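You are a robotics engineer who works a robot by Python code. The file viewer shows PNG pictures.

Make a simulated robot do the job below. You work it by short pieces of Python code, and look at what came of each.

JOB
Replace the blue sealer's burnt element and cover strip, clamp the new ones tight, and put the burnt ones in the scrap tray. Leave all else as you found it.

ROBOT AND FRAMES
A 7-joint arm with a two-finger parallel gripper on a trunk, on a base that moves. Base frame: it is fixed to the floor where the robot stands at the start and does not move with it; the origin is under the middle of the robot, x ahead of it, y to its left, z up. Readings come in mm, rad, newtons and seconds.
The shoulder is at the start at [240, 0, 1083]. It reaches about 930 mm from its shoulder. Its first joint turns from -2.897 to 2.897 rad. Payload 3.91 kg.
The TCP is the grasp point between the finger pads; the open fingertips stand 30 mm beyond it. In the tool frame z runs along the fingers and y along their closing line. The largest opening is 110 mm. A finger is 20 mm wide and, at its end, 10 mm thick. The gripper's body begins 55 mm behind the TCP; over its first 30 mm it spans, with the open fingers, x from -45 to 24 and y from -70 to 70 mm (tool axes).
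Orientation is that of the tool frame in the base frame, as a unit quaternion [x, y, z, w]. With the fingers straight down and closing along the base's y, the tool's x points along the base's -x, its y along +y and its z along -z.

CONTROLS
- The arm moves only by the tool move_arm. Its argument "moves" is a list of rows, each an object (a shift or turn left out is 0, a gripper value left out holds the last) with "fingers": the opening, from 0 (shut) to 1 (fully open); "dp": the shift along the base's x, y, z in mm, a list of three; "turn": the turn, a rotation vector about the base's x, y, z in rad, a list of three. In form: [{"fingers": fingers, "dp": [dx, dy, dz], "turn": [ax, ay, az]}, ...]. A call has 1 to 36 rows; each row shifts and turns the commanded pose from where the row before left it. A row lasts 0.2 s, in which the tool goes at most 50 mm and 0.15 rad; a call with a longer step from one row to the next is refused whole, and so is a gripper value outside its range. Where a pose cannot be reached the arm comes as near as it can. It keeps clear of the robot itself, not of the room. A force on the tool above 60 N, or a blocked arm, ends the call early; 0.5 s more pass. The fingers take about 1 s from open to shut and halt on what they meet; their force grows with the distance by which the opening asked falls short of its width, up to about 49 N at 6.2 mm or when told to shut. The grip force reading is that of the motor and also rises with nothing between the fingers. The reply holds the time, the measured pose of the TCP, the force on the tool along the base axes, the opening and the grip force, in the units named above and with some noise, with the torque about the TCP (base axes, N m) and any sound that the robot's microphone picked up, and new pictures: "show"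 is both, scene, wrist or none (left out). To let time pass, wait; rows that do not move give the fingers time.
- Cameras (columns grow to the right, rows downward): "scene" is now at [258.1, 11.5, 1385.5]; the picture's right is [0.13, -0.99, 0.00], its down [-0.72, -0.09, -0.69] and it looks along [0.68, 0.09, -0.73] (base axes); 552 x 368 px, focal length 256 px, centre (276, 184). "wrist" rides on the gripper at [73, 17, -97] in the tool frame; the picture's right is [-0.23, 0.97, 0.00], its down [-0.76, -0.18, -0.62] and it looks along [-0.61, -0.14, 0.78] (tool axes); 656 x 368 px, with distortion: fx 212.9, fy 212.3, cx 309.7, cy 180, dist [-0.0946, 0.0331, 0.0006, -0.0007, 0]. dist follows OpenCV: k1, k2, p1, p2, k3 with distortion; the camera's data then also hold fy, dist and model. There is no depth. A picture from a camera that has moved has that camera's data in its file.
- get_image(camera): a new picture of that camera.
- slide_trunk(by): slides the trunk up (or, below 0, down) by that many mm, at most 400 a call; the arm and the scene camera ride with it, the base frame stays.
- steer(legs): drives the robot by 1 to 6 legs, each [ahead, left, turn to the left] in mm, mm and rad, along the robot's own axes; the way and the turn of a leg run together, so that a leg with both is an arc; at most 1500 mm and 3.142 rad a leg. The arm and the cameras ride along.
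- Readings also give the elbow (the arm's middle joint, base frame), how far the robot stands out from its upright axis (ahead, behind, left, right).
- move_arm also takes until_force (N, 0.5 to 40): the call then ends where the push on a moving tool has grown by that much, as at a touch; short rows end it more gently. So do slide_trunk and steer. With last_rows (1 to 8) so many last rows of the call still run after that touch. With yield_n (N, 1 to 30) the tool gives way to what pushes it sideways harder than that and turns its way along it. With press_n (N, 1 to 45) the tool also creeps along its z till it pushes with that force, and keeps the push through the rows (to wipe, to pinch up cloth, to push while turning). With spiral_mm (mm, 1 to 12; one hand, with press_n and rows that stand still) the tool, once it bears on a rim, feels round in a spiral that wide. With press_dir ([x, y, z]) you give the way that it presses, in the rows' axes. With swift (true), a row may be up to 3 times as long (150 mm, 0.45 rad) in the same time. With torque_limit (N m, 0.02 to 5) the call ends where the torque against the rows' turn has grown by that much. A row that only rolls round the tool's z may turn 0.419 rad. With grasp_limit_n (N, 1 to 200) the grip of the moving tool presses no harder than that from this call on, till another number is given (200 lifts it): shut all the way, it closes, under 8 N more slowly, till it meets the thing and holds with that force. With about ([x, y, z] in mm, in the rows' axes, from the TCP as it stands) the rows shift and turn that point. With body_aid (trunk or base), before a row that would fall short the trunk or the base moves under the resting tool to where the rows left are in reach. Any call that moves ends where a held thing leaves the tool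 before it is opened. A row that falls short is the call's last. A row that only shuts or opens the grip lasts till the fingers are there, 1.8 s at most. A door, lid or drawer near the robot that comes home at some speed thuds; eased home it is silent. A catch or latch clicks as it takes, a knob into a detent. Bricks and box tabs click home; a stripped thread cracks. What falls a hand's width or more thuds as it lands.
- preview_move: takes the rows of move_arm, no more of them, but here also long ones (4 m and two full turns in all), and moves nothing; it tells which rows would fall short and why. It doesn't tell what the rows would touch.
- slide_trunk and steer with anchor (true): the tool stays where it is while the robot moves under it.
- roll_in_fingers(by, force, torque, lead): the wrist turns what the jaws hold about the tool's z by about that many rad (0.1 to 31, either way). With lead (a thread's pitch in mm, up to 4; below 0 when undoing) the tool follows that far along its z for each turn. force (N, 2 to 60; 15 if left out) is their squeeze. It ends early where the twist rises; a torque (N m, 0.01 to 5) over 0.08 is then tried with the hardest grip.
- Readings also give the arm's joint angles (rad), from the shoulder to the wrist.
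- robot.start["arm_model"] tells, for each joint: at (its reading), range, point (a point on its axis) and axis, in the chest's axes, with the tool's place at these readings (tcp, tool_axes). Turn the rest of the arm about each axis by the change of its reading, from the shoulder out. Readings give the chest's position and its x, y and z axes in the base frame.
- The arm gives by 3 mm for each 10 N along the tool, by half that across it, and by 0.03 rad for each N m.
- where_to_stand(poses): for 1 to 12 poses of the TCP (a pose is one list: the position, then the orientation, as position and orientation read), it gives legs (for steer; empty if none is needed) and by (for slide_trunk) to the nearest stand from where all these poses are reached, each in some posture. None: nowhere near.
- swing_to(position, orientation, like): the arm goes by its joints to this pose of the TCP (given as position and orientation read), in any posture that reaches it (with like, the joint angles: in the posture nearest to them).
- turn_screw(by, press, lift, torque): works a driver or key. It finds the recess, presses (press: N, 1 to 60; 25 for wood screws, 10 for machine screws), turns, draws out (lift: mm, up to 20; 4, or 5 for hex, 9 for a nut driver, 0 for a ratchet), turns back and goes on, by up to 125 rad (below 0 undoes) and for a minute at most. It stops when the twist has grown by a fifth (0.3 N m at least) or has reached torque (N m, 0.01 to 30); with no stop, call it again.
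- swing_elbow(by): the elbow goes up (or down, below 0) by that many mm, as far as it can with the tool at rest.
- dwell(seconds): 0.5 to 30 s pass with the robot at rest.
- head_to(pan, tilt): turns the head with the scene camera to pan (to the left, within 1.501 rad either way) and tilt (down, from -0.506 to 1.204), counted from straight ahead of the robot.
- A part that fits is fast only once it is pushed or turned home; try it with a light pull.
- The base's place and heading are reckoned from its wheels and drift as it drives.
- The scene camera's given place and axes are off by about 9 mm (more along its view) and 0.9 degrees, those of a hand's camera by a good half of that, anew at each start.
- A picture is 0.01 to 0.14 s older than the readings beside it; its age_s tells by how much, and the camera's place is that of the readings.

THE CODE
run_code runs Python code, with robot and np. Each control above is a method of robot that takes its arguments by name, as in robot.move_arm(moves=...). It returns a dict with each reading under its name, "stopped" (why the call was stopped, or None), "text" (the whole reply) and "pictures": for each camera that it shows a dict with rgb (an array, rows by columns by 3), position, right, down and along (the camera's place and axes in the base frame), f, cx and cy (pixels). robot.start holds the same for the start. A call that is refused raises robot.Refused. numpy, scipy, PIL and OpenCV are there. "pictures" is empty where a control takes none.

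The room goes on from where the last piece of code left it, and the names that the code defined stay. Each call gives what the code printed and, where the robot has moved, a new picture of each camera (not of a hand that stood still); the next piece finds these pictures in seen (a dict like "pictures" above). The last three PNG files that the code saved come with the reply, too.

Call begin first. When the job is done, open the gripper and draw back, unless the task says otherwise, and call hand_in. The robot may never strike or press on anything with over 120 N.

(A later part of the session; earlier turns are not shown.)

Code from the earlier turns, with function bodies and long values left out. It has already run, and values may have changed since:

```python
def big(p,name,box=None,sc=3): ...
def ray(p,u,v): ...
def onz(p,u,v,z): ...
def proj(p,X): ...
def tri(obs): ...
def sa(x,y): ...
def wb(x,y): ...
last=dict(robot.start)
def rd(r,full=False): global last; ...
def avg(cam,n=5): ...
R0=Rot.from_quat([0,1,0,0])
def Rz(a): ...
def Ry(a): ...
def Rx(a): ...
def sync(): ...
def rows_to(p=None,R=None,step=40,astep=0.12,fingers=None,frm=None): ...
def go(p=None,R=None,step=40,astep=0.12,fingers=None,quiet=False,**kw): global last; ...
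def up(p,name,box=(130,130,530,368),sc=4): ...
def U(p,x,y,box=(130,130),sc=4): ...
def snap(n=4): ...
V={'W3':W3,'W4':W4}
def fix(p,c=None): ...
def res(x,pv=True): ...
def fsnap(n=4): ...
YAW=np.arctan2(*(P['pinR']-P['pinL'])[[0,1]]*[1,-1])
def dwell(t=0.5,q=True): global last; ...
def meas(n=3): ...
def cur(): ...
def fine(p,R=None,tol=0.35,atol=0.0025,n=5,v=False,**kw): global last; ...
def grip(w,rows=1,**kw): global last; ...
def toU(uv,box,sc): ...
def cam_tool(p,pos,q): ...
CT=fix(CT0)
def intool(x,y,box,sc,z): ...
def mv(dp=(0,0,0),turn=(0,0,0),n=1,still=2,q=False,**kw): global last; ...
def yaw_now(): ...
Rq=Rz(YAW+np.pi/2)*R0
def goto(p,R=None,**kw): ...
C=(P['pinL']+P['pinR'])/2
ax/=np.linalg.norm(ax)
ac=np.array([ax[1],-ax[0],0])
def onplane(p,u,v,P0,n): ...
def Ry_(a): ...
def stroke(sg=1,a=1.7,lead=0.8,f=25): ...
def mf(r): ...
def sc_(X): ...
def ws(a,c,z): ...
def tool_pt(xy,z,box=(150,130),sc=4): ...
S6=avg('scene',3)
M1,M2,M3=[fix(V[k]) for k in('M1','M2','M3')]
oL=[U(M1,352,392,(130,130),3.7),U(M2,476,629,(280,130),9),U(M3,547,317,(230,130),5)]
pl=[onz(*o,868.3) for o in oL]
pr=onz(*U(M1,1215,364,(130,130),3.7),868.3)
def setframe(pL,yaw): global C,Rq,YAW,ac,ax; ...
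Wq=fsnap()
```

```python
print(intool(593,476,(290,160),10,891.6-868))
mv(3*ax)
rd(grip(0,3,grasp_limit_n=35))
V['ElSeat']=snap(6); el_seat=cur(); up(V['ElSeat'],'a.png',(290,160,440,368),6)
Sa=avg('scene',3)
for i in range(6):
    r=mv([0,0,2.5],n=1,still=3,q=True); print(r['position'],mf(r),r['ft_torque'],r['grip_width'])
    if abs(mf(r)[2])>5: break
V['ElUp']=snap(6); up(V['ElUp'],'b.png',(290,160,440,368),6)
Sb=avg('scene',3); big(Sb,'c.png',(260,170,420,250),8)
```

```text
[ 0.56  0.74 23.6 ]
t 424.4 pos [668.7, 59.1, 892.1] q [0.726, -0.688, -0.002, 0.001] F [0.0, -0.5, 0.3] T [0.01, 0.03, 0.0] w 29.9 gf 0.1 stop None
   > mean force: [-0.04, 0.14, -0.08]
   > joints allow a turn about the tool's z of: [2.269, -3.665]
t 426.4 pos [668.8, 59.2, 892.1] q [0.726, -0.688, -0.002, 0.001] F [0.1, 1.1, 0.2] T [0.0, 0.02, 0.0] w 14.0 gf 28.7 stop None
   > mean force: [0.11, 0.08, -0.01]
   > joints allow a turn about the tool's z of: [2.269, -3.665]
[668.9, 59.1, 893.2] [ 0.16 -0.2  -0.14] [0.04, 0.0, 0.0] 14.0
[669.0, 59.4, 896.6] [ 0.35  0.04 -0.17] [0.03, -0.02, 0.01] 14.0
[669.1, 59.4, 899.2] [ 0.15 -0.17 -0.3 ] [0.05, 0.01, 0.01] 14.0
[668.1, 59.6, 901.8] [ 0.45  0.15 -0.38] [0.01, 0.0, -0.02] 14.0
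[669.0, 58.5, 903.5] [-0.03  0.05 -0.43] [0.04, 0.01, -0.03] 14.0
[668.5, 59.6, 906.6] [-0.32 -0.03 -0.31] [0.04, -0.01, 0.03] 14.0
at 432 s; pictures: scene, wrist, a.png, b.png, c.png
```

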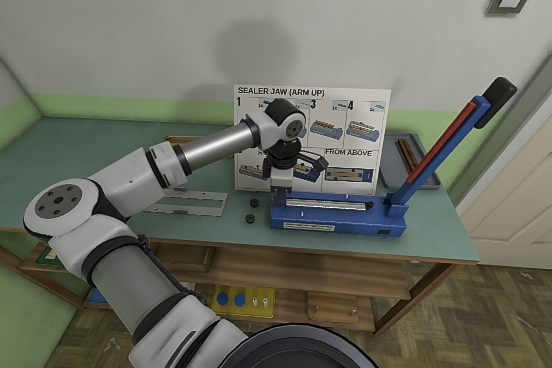

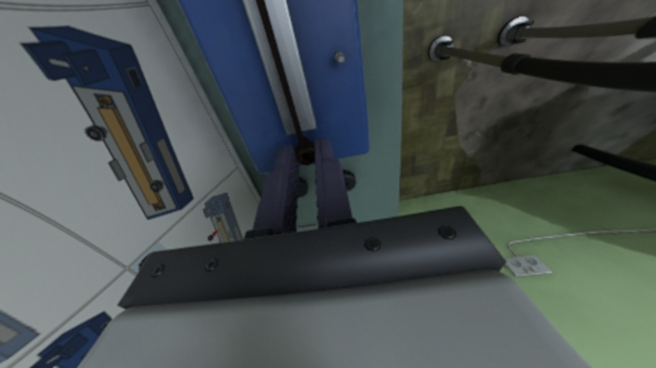

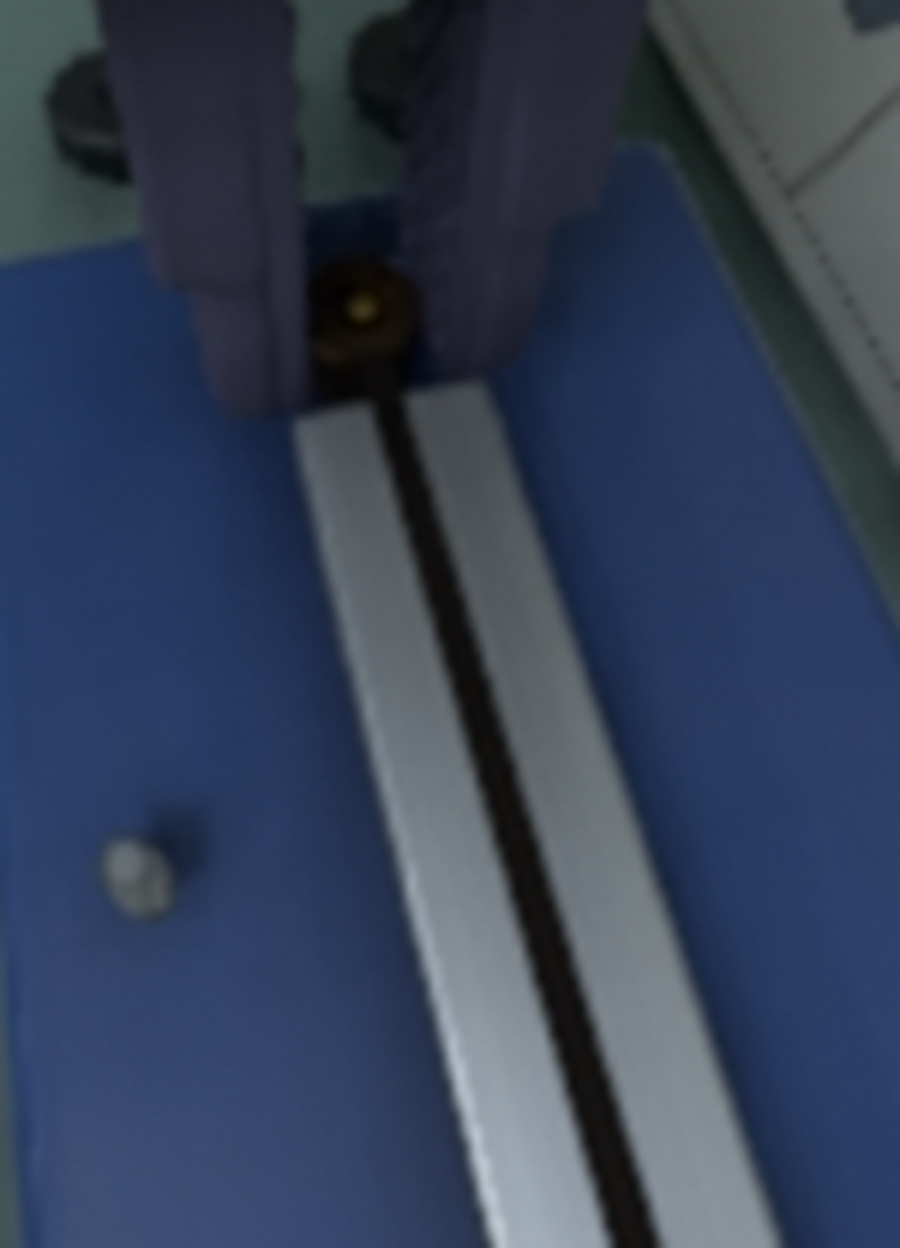

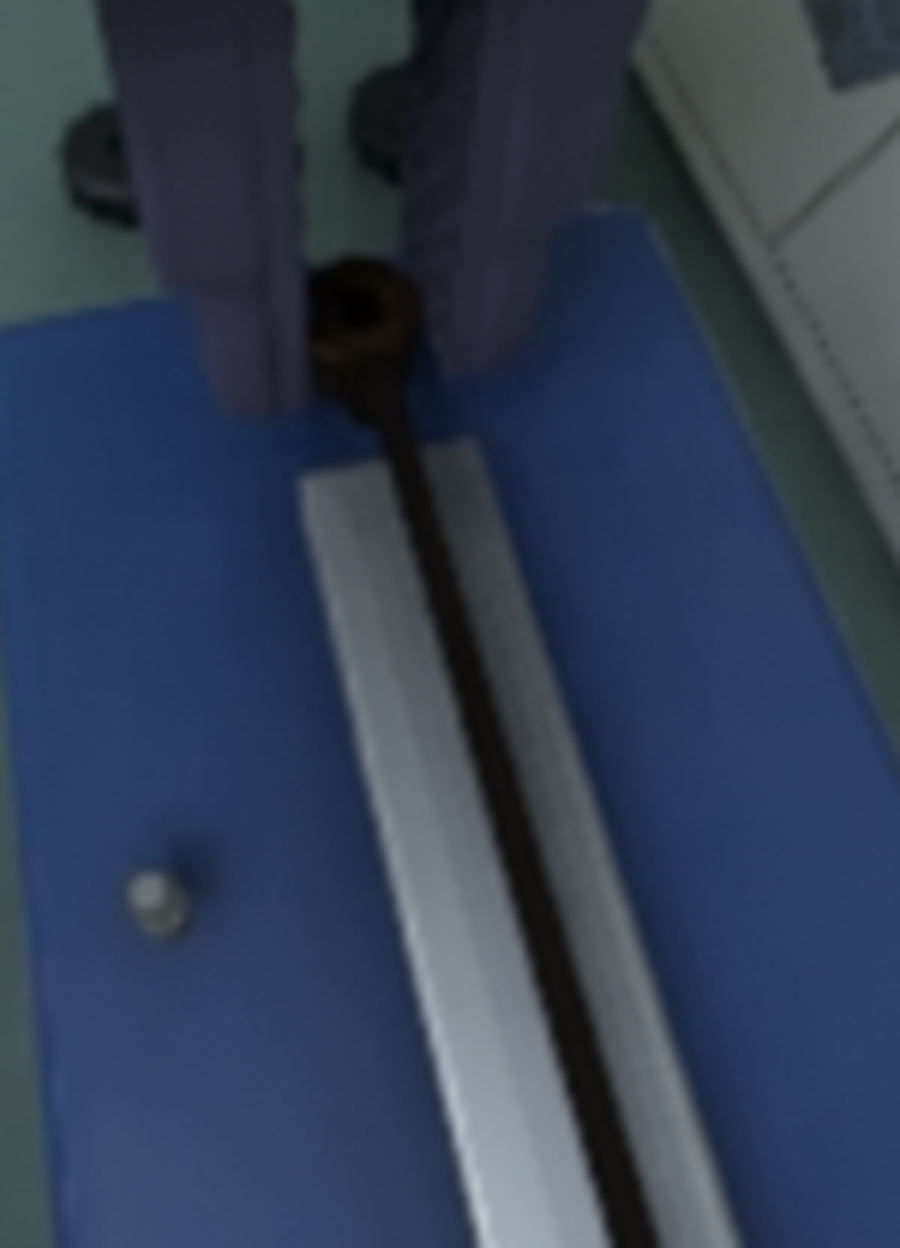

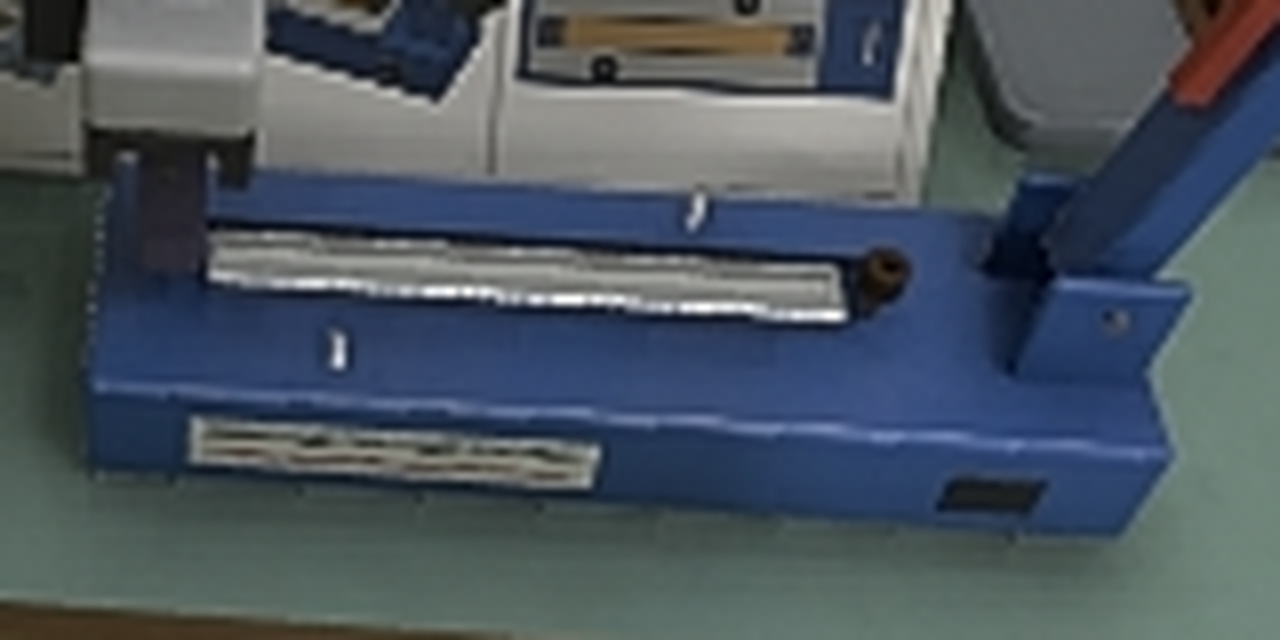

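```python
mv([0,0,45],n=3,q=True); sync()
go([560,60,1000],Rq,step=25,quiet=True)
S7=avg('scene',3); big(S7,'a.png',(230,150,430,250),7)
r=rd(robot.steer(legs=[[0,-836,0]])); print(last['robot x, y, heading'],last['elbow'])
r=rd(robot.steer(legs=[[255,0,0]])); print(last['robot x, y, heading'],last['elbow'])
sync(); go([800,-620,980],Ry_(np.pi+0.1),step=25,astep=0.08,quiet=True); print(last['elbow'],last['joint angles'])
r=robot.head_to(pan=0.7,tilt=0.7)
```

```text
t 441.1 pos [566.8, -778.2, 998.3] q [0.728, -0.685, -0.001, -0.002] F [-0.1, 0.4, 0.1] T [0.03, 0.0, 0.04] w 14.0 gf 29.0 stop None
[1.1, -844.6, 0.016] [346.4, -496.4, 1137.6]
t 443.2 pos [823.8, -772.0, 997.4] q [0.729, -0.685, 0.0, -0.001] F [0.6, 0.7, 0.1] T [0.04, 0.01, -0.01] w 14.0 gf 28.9 stop None
[260.8, -838.0, 0.017] [604.6, -496.4, 1139.7]
[465.2, -485.6, 1167.2] [-1.754, 1.801, 1.356, 2.217, 1.258, 1.599, -0.574]
at 449 s; pictures: scene, wrist, a.png
```

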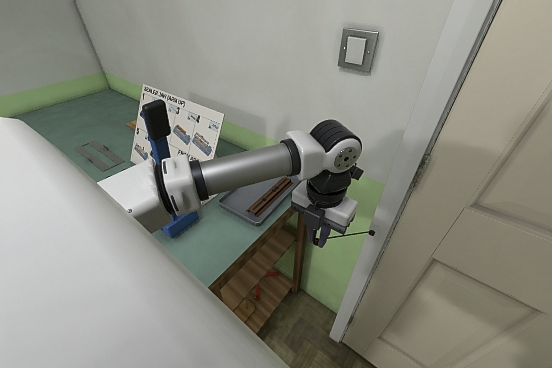

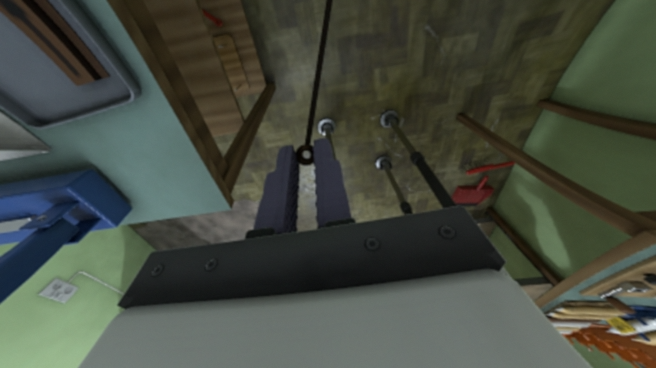

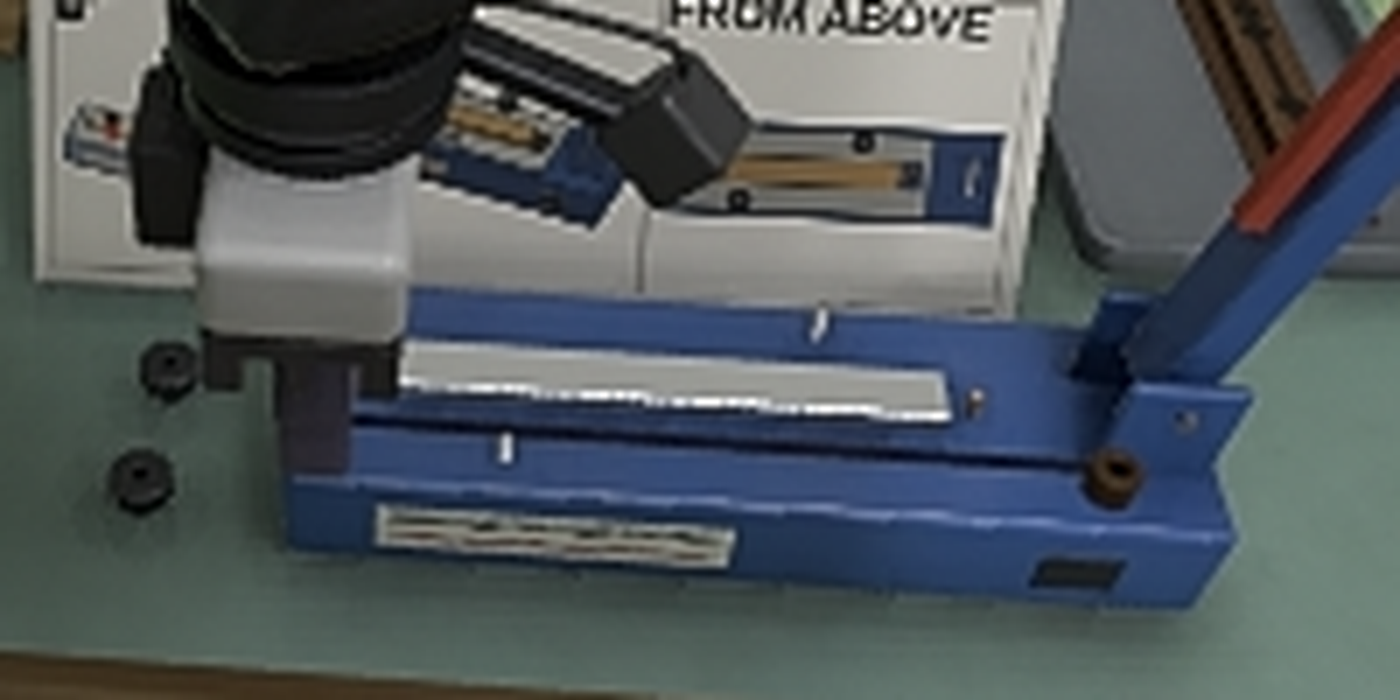

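```python
H4=avg('scene',4); Wq=fsnap()
big(H4,'a.png',(280,150,440,360),6)
e=onz(CT,329,2,23); print('ribbon in tool',e,np.arctan2(e[1],e[0]-3))
pc,Rc=cur(); a=np.arctan2(e[1],e[0]-3)
far=pc+Rc.apply([3+222*np.cos(a),222*np.sin(a),25]); print('far end',far,proj(H4,far),onz(H4,372,233,far[2]))
print('architrave foot',onz(H4,333,338,0),onz(H4,342,342,0),'wall foot',onz(H4,303,291,0),onz(H4,336,315,0),'door foot',onz(H4,352,346,0),onz(H4,385,366,0))
print(last['text'])
```

```text
ribbon in tool [80.77 30.85 23.  ] 0.3776725335342822
far end [1018.16 -681.28  957.4 ] [[386.32 201.19]] [ 903.14 -698.06  957.4 ]
architrave foot [1045.26 -674.      0.  ] [1058.78 -716.33    0.  ] wall foot [1141.78 -419.84    0.  ] [1150.16 -628.18    0.  ] door foot [1075.18 -761.4     0.  ] [1101.14 -914.5     0.  ]
time: 448.0
position: [801.8, -620.3, 982.4]
orientation: [0.999, 0.049, 0.0, 0.0]
contact_force: [-0.7, 0.1, 0.2]
ft_torque: [0.05, 0.01, -0.02]
grip_width: 13.0
grasp_force: 29.1
joint angles: [-1.754, 1.801, 1.356, 2.217, 1.258, 1.599, -0.574]
elbow: [465.2, -485.6, 1167.2]
joints allow a turn about the tool's z of: [3.665, -1.222]
trunk travel left (down, up): [-598.0, 84.0]
robot x, y, heading: [261.1, -836.1, 0.017]
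stands out: [644.0, 340.0, 422.0, 340.0]
chest position: [402.0, -836.2, 1075.9]
chest axes: [[0.9999, 0.0162, 0.0], [-0.0162, 0.9999, 0.0], [0.0, 0.0, 1.0]]
head pan, tilt: [0.127, 0.812]
at 449 s; pictures: a.png
```

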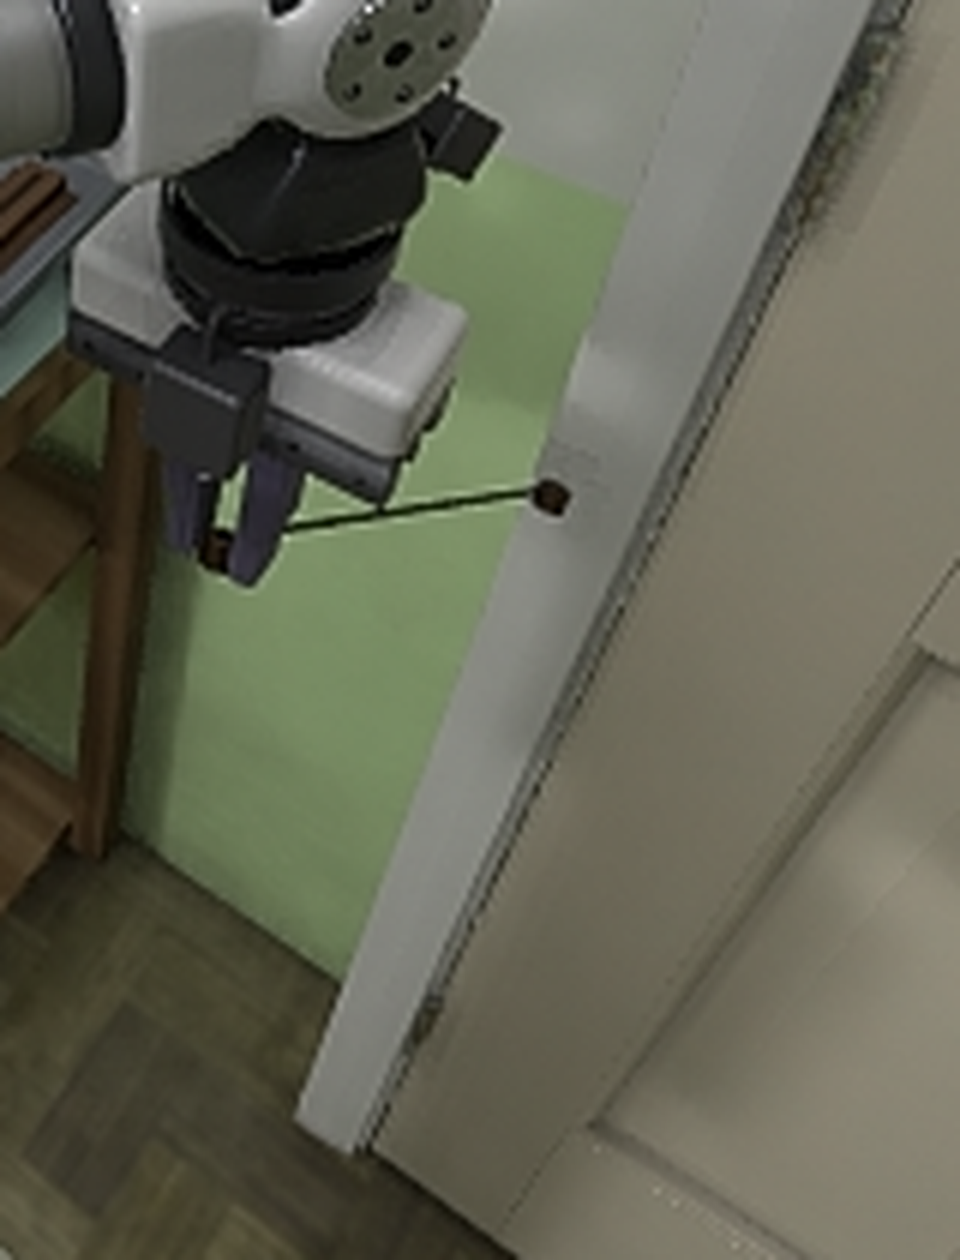

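```python
def sph(o,d,c,r):
    b=d@(c-o); q=b*b-((c-o)@(c-o)-r*r); return [o+d*(b+s_*np.sqrt(q)) for s_ in(-1,1)] if q>0 else None
g=pc+Rc.apply([3,0,27]); print(g,proj(H4,g),(280+215/6,150+548/6))
print(sph(*ray(H4,280+552/6+ (proj(H4,g)[0][0]-(280+215/6)),150+497/6+(proj(H4,g)[0][1]-(150+548/6))),g,222))
mv([-40,0,10],n=4); mv([0,40,0],n=4)
H5=avg('scene',4); Wq2=fsnap(); big(H5,'a.png',(240,150,400,300),7); up(Wq2,'b.png',(270,160,430,368),5)
```

```text
[ 804.79 -620.01  955.4 ] [[315.41 242.34]] (315.8333333333333, 241.33333333333331)
[array([ 736.54, -729.41, 1136.11]), array([ 993.63, -680.72,  855.72])]
t 450.6 pos [761.6, -621.6, 992.5] q [0.999, 0.049, -0.001, 0.0] F [0.6, 0.4, 0.5] T [0.01, 0.05, -0.01] w 13.0 gf 29.2 stop None
   > mean force: [-0.76, 0.04, -0.44]
   > joints allow a turn about the tool's z of: [3.665, -1.047]
t 451.9 pos [761.0, -580.6, 991.6] q [0.999, 0.049, -0.001, 0.0] F [-0.1, 0.1, -1.0] T [0.02, 0.03, -0.02] w 13.0 gf 29.0 stop None
   > mean force: [-0.15, -0.24, -0.73]
   > joints allow a turn about the tool's z of: [3.491, -1.222]
at 452 s; pictures: scene, wrist, a.png, b.png
```

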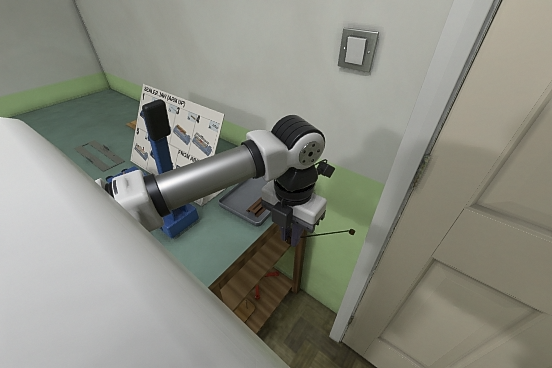

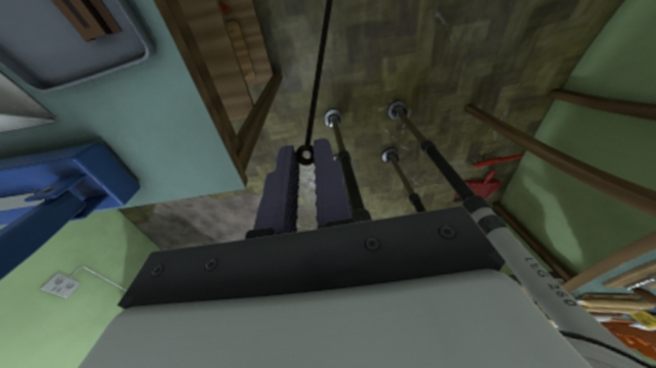

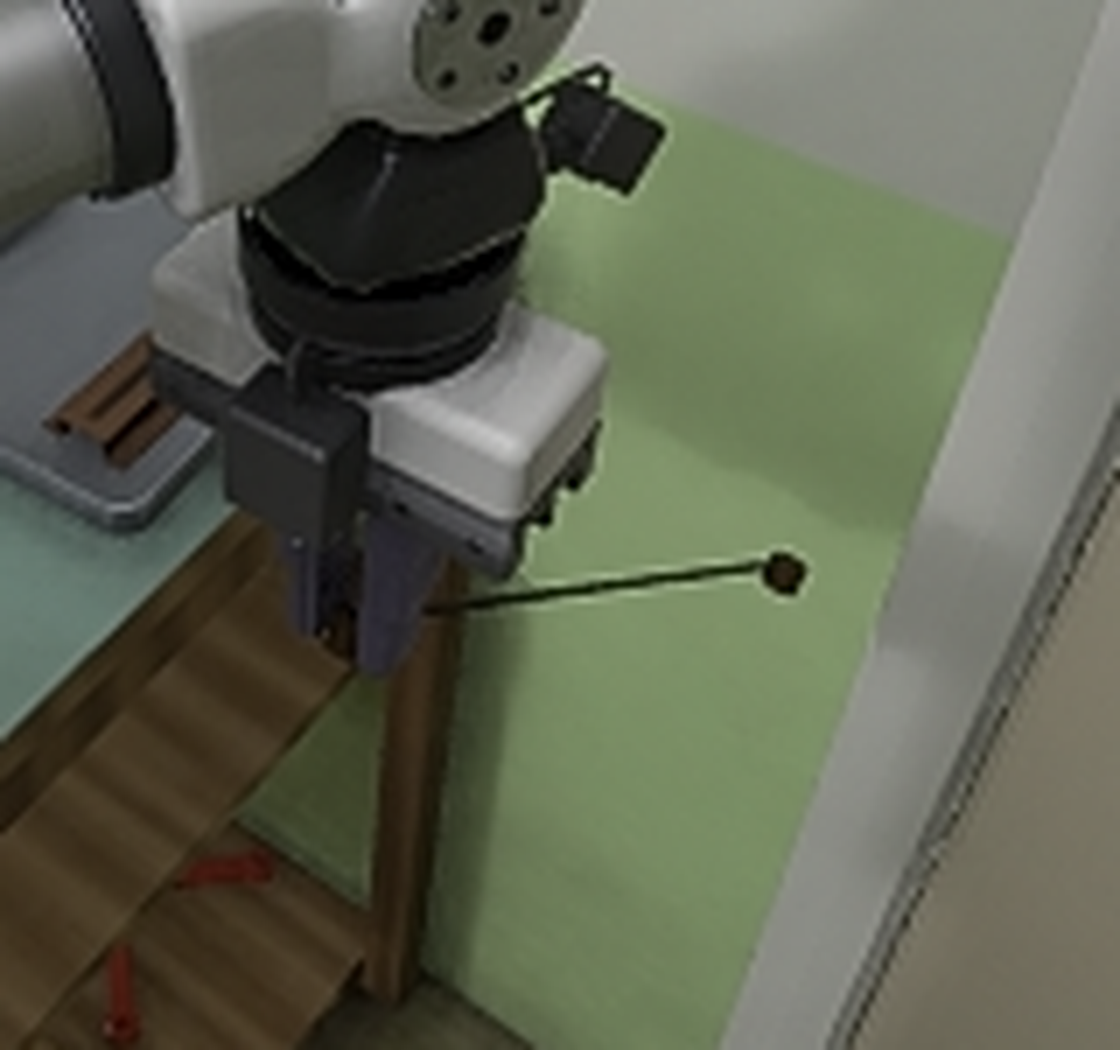

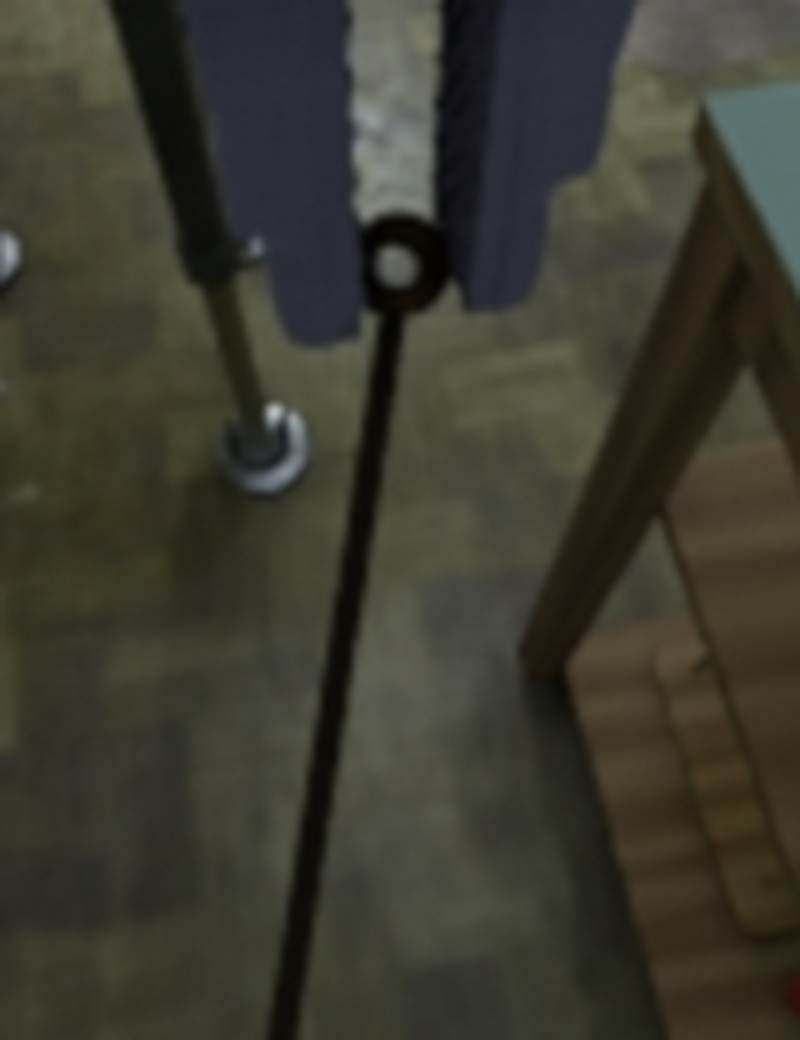

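```python
mv([30,20,0],n=3,q=True)
r=rd(robot.steer(legs=[[130,-35,0],[0,0,-0.317]],anchor=True)); print(last['robot x, y, heading'],last['elbow'],last['joint angles'])
sync()
go([840,-480,990],Ry_(np.pi+0.5),step=20,astep=0.06,quiet=True); print(last['elbow'],last['joint angles'],last['grip_width'])
r=robot.head_to(pan=1.2,tilt=0.6); H6=avg('scene',3); big(H6,'a.png',None,2.5)
Wt=fsnap(); up(Wt,'b.png',(256,130,656,368),4)
```

```text
t 455.1 pos [792.3, -562.9, 990.4] q [0.999, 0.048, -0.001, 0.0] F [0.7, -1.1, -0.2] T [0.02, 0.06, -0.02] w 13.0 gf 28.6 stop None
   > cut short: leg 1
[320.8, -855.2, 0.022] [434.0, -519.1, 1150.8] [-2.014, 1.754, 1.311, 2.204, 1.269, 1.669, -0.309]
[478.2, -505.3, 1161.5] [-1.888, 1.789, 1.417, 1.894, 1.318, 1.641, -0.515] 13.0
at 458 s; pictures: scene, wrist, a.png, b.png
```

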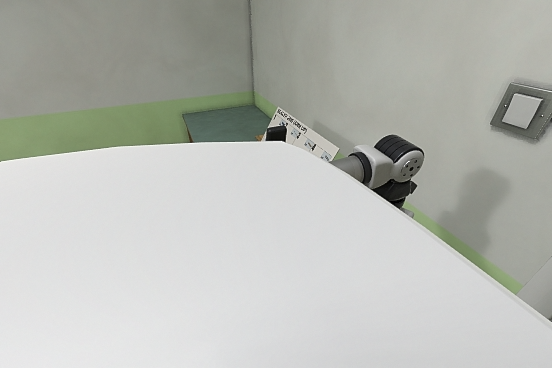

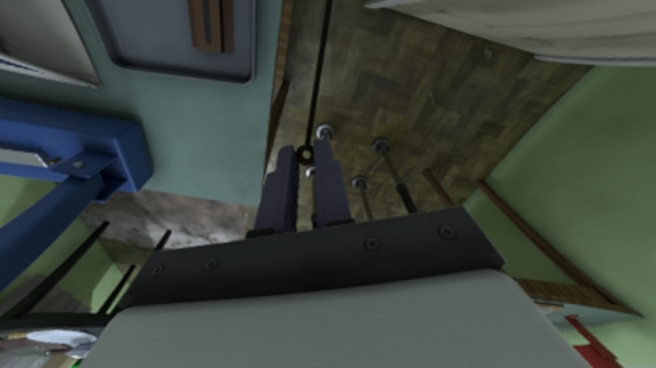

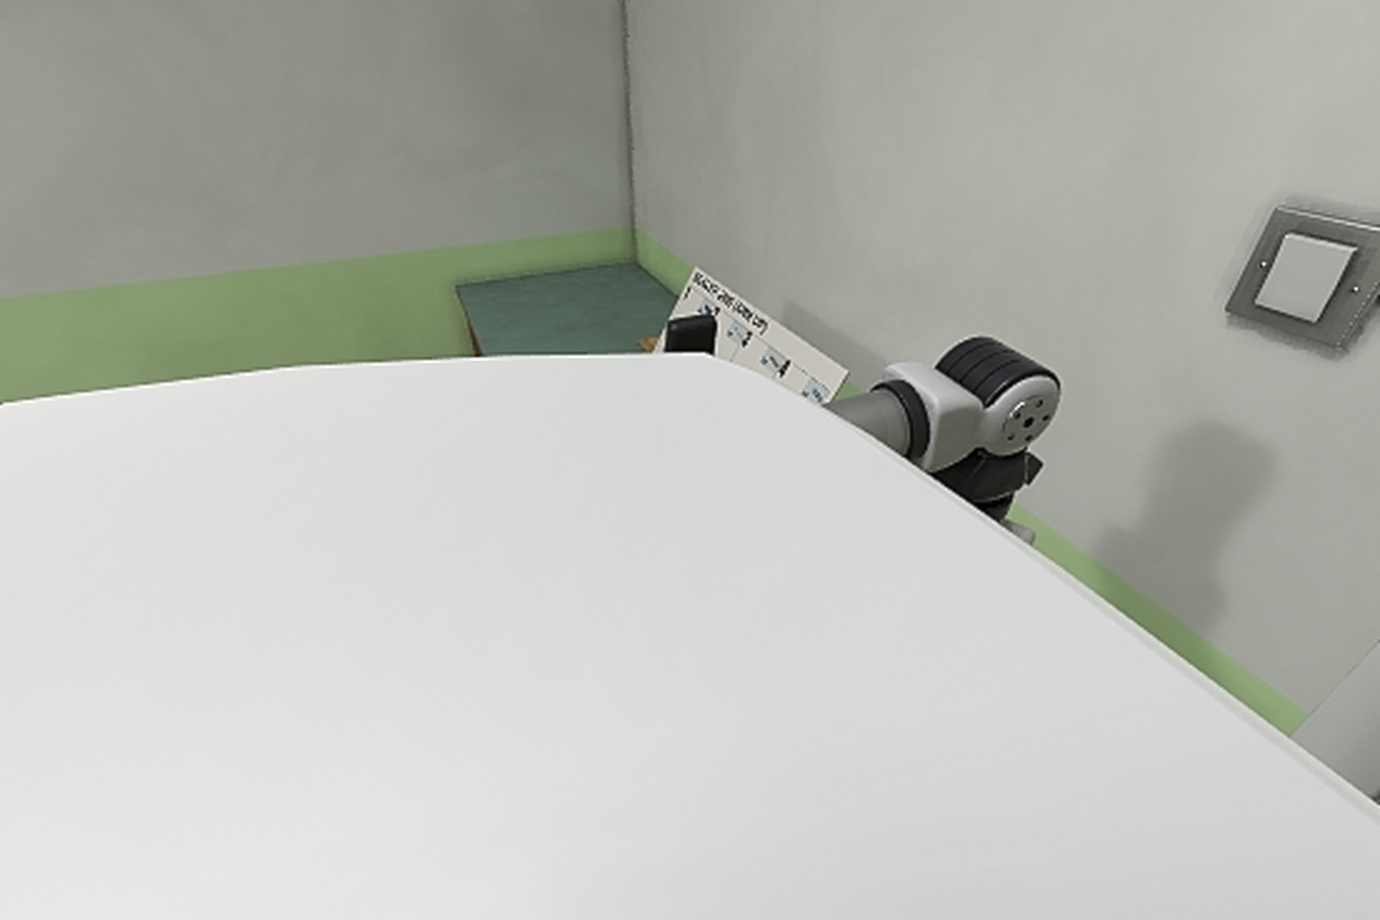

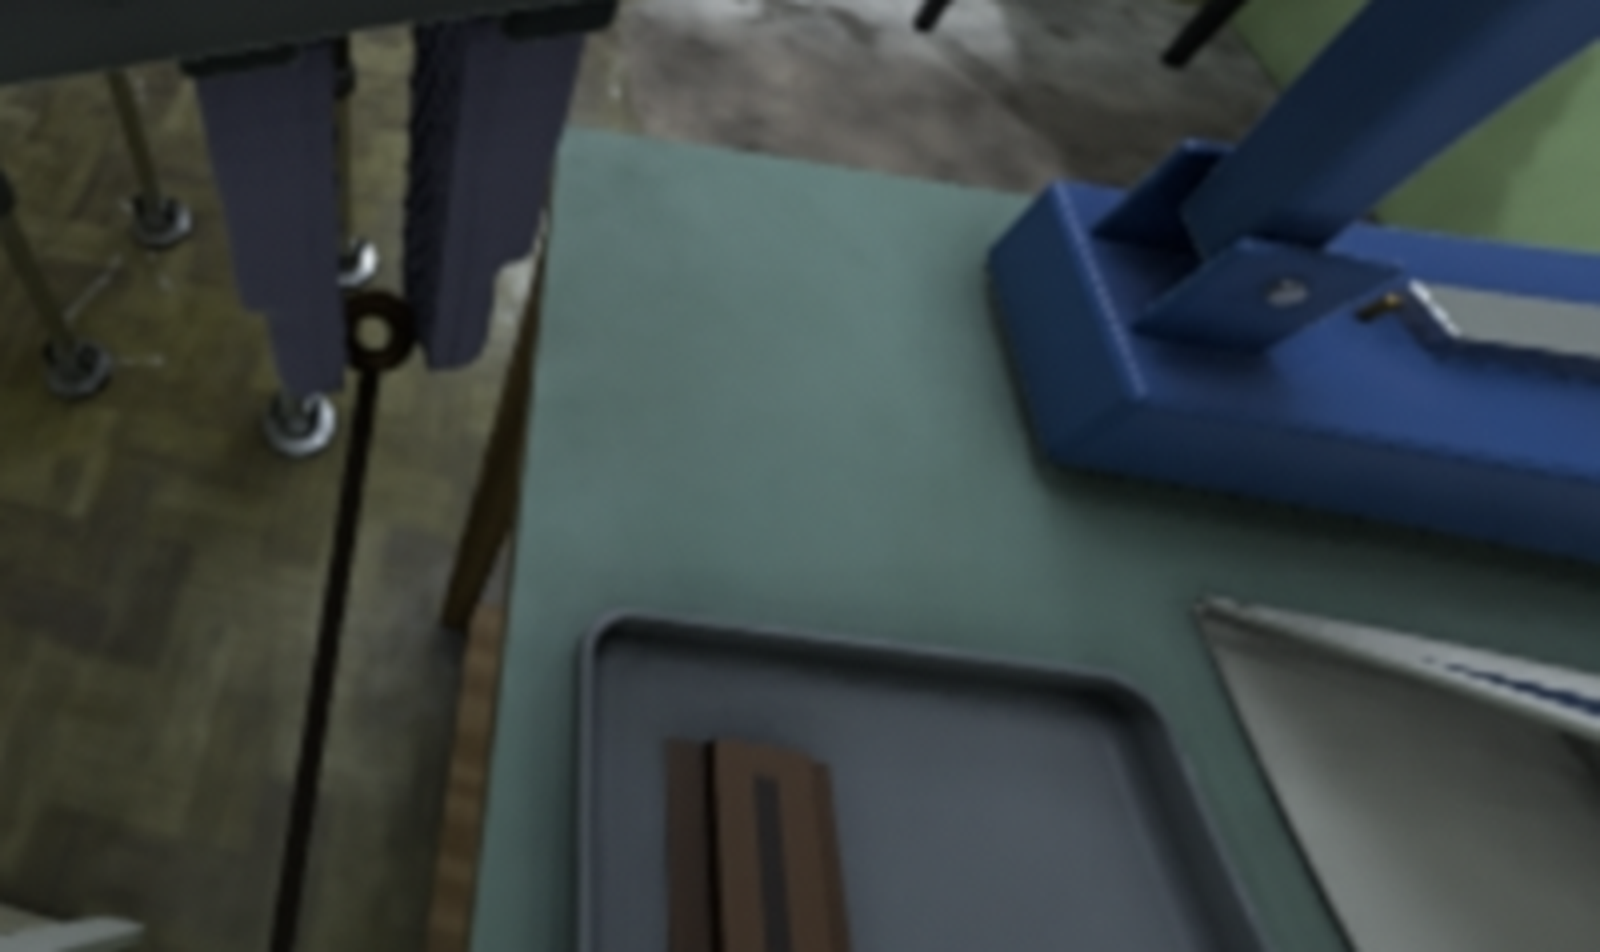

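```python
def Ut(x,y): return U(Wt,x,y,(256,130),4)
print('tray near rim',onz(*Ut(620,612),818),onz(*Ut(1110,680),818),'left rim',onz(*Ut(1265,940),818))
print('strip',onz(*Ut(665,740),807),onz(*Ut(831,763),807),onz(*Ut(850,940),807))
print('pinR',onz(*Ut(1393,302),868),'card BR',onz(*Ut(1195,603),803),'table corner',onz(*Ut(563,128),803))
robot.head_to(pan=0.75,tilt=0.7)
r=rd(robot.steer(legs=[[30,-90,0]])); print(last['robot x, y, heading'],last['elbow'])
sync()
go([862,-440,990],Ry_(np.pi+0.5),step=20,astep=0.06,quiet=True); print(last['elbow'],last['joint angles'],last['grip_width'])
Wt=fsnap(); up(Wt,'b.png',(256,130,656,368),4)
```

```text
tray near rim [ 831.74 -403.19  818.  ] [ 816.95 -258.16  818.  ] left rim [ 870.55 -239.89  818.  ]
strip [ 861.95 -384.34  807.  ] [ 856.74 -336.45  807.  ] [ 898.06 -333.72  807.  ]
pinR [ 689.88 -174.89  868.  ] card BR [ 779.18 -212.79  803.  ] table corner [ 613.08 -444.46  803.  ]
t 461.1 pos [869.0, -569.6, 989.7] q [0.969, 0.247, 0.002, -0.001] F [0.2, -0.4, -0.5] T [0.01, 0.02, -0.02] w 13.0 gf 28.6 stop None
[350.0, -943.2, 0.021] [512.3, -600.3, 1158.5]
[535.3, -589.0, 1148.5] [-1.813, 1.766, 1.48, 1.475, 1.386, 1.674, -0.162] 13.0
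at 463 s; pictures: scene, wrist, b.png
```

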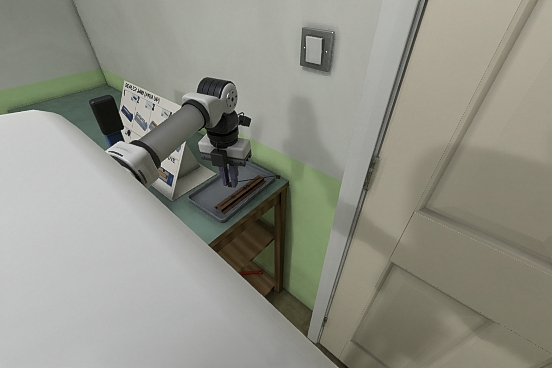

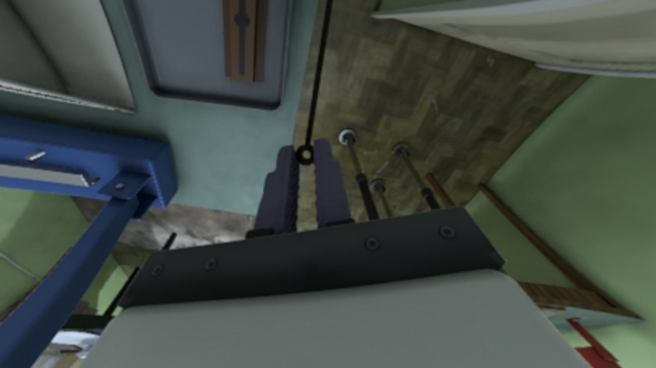

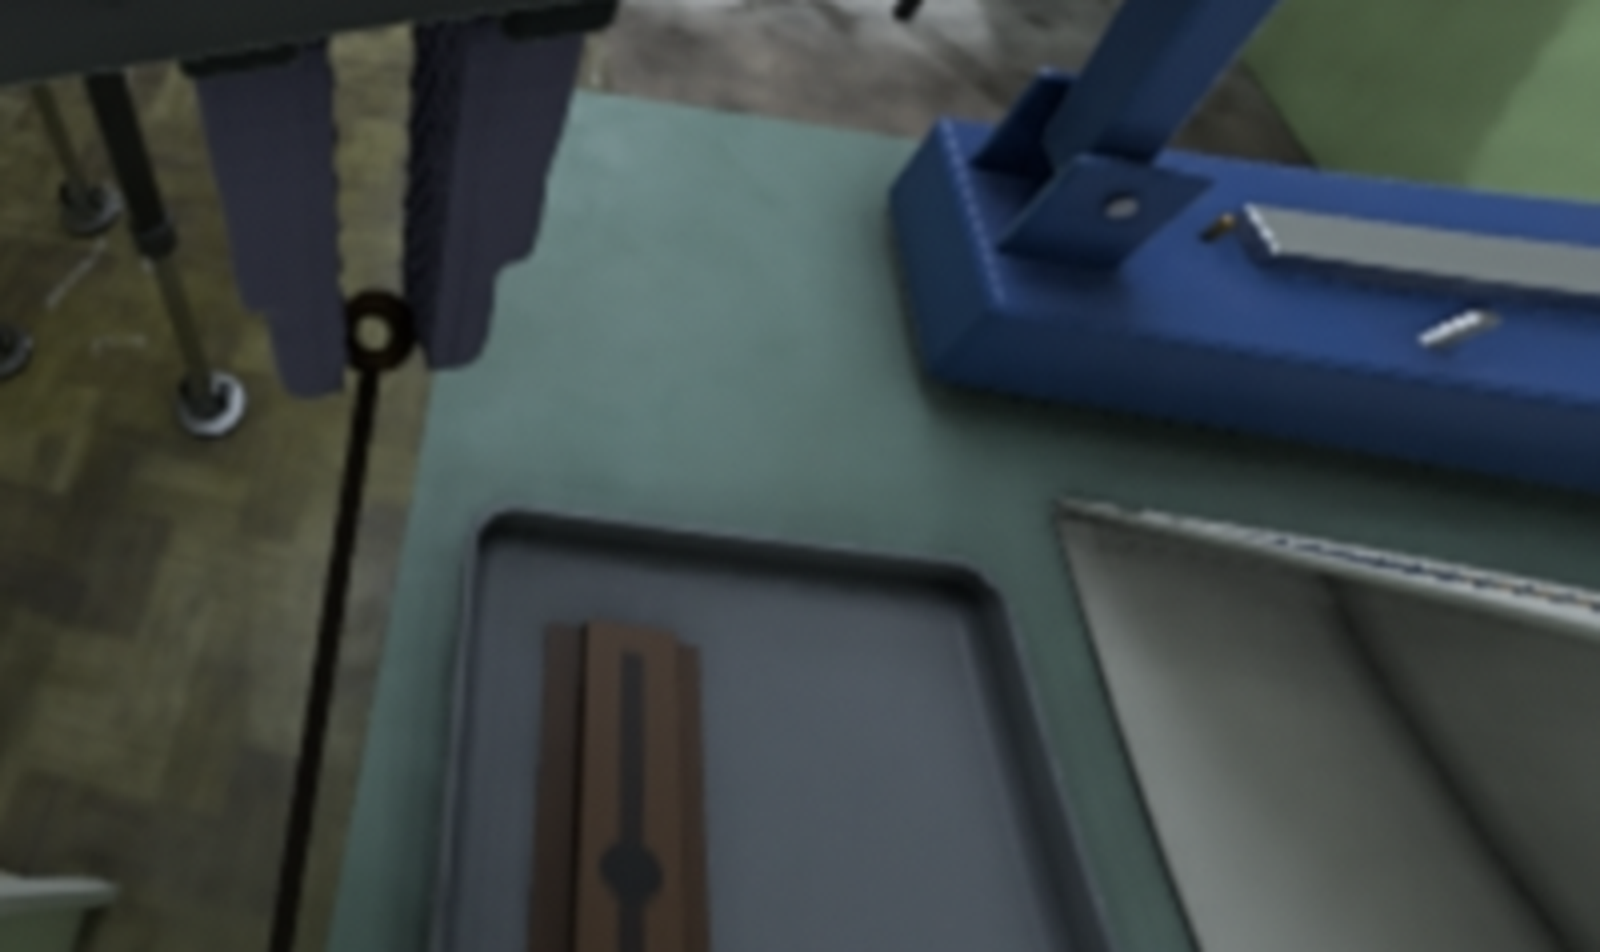

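```python
print('tray near rim',onz(*Ut(510,510),818),onz(*Ut(965,566),818),'left rim',onz(*Ut(1110,940),818))
print('strip',onz(*Ut(546,626),807),onz(*Ut(698,647),807),onz(*Ut(709,940),807))
print('pinR',onz(*Ut(1227,220),868),'card BR',onz(*Ut(1055,503),803))
def clear():
    e=np.array(last['elbow']); pc,Rc=cur(); w=pc-205*Rc.apply([0,0,1])
    pts=np.array([[695,-325,z] for z in(1120,1160,1200)]+[[692,-290,1080],[690,-275,1000]])
    t=np.linspace(0,1,40)[:,None]; L=e+(w-e)*t
    return round(float(np.min(np.linalg.norm(L[:,None]-pts[None],axis=2))))
for y in(-390,-350,-318):
    go([858,y,975],step=15,quiet=True,until_force=4); print(last['position'],last['elbow'],clear())
H7=avg('scene',4); big(H7,'a.png',(150,70,310,240),7)
Wt=fsnap(); up(Wt,'b.png',(256,130,656,368),4)
```

```text
tray near rim [ 830.83 -400.79  818.  ] [ 814.22 -255.05  818.  ] left rim [ 904.58 -234.72  818.  ]
strip [ 861.01 -382.76  807.  ] [ 855.9  -335.63  807.  ] [ 930.13 -329.36  807.  ]
pinR [ 685.79 -171.76  868.  ] card BR [ 776.03 -209.98  803.  ]
[857.5, -389.2, 975.0] [557.4, -587.3, 1142.2] 144
[857.3, -349.8, 974.5] [584.6, -583.8, 1136.0] 125
[857.4, -316.9, 974.9] [615.9, -584.4, 1132.3] 115
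at 469 s; pictures: scene, wrist, a.png, b.png
```

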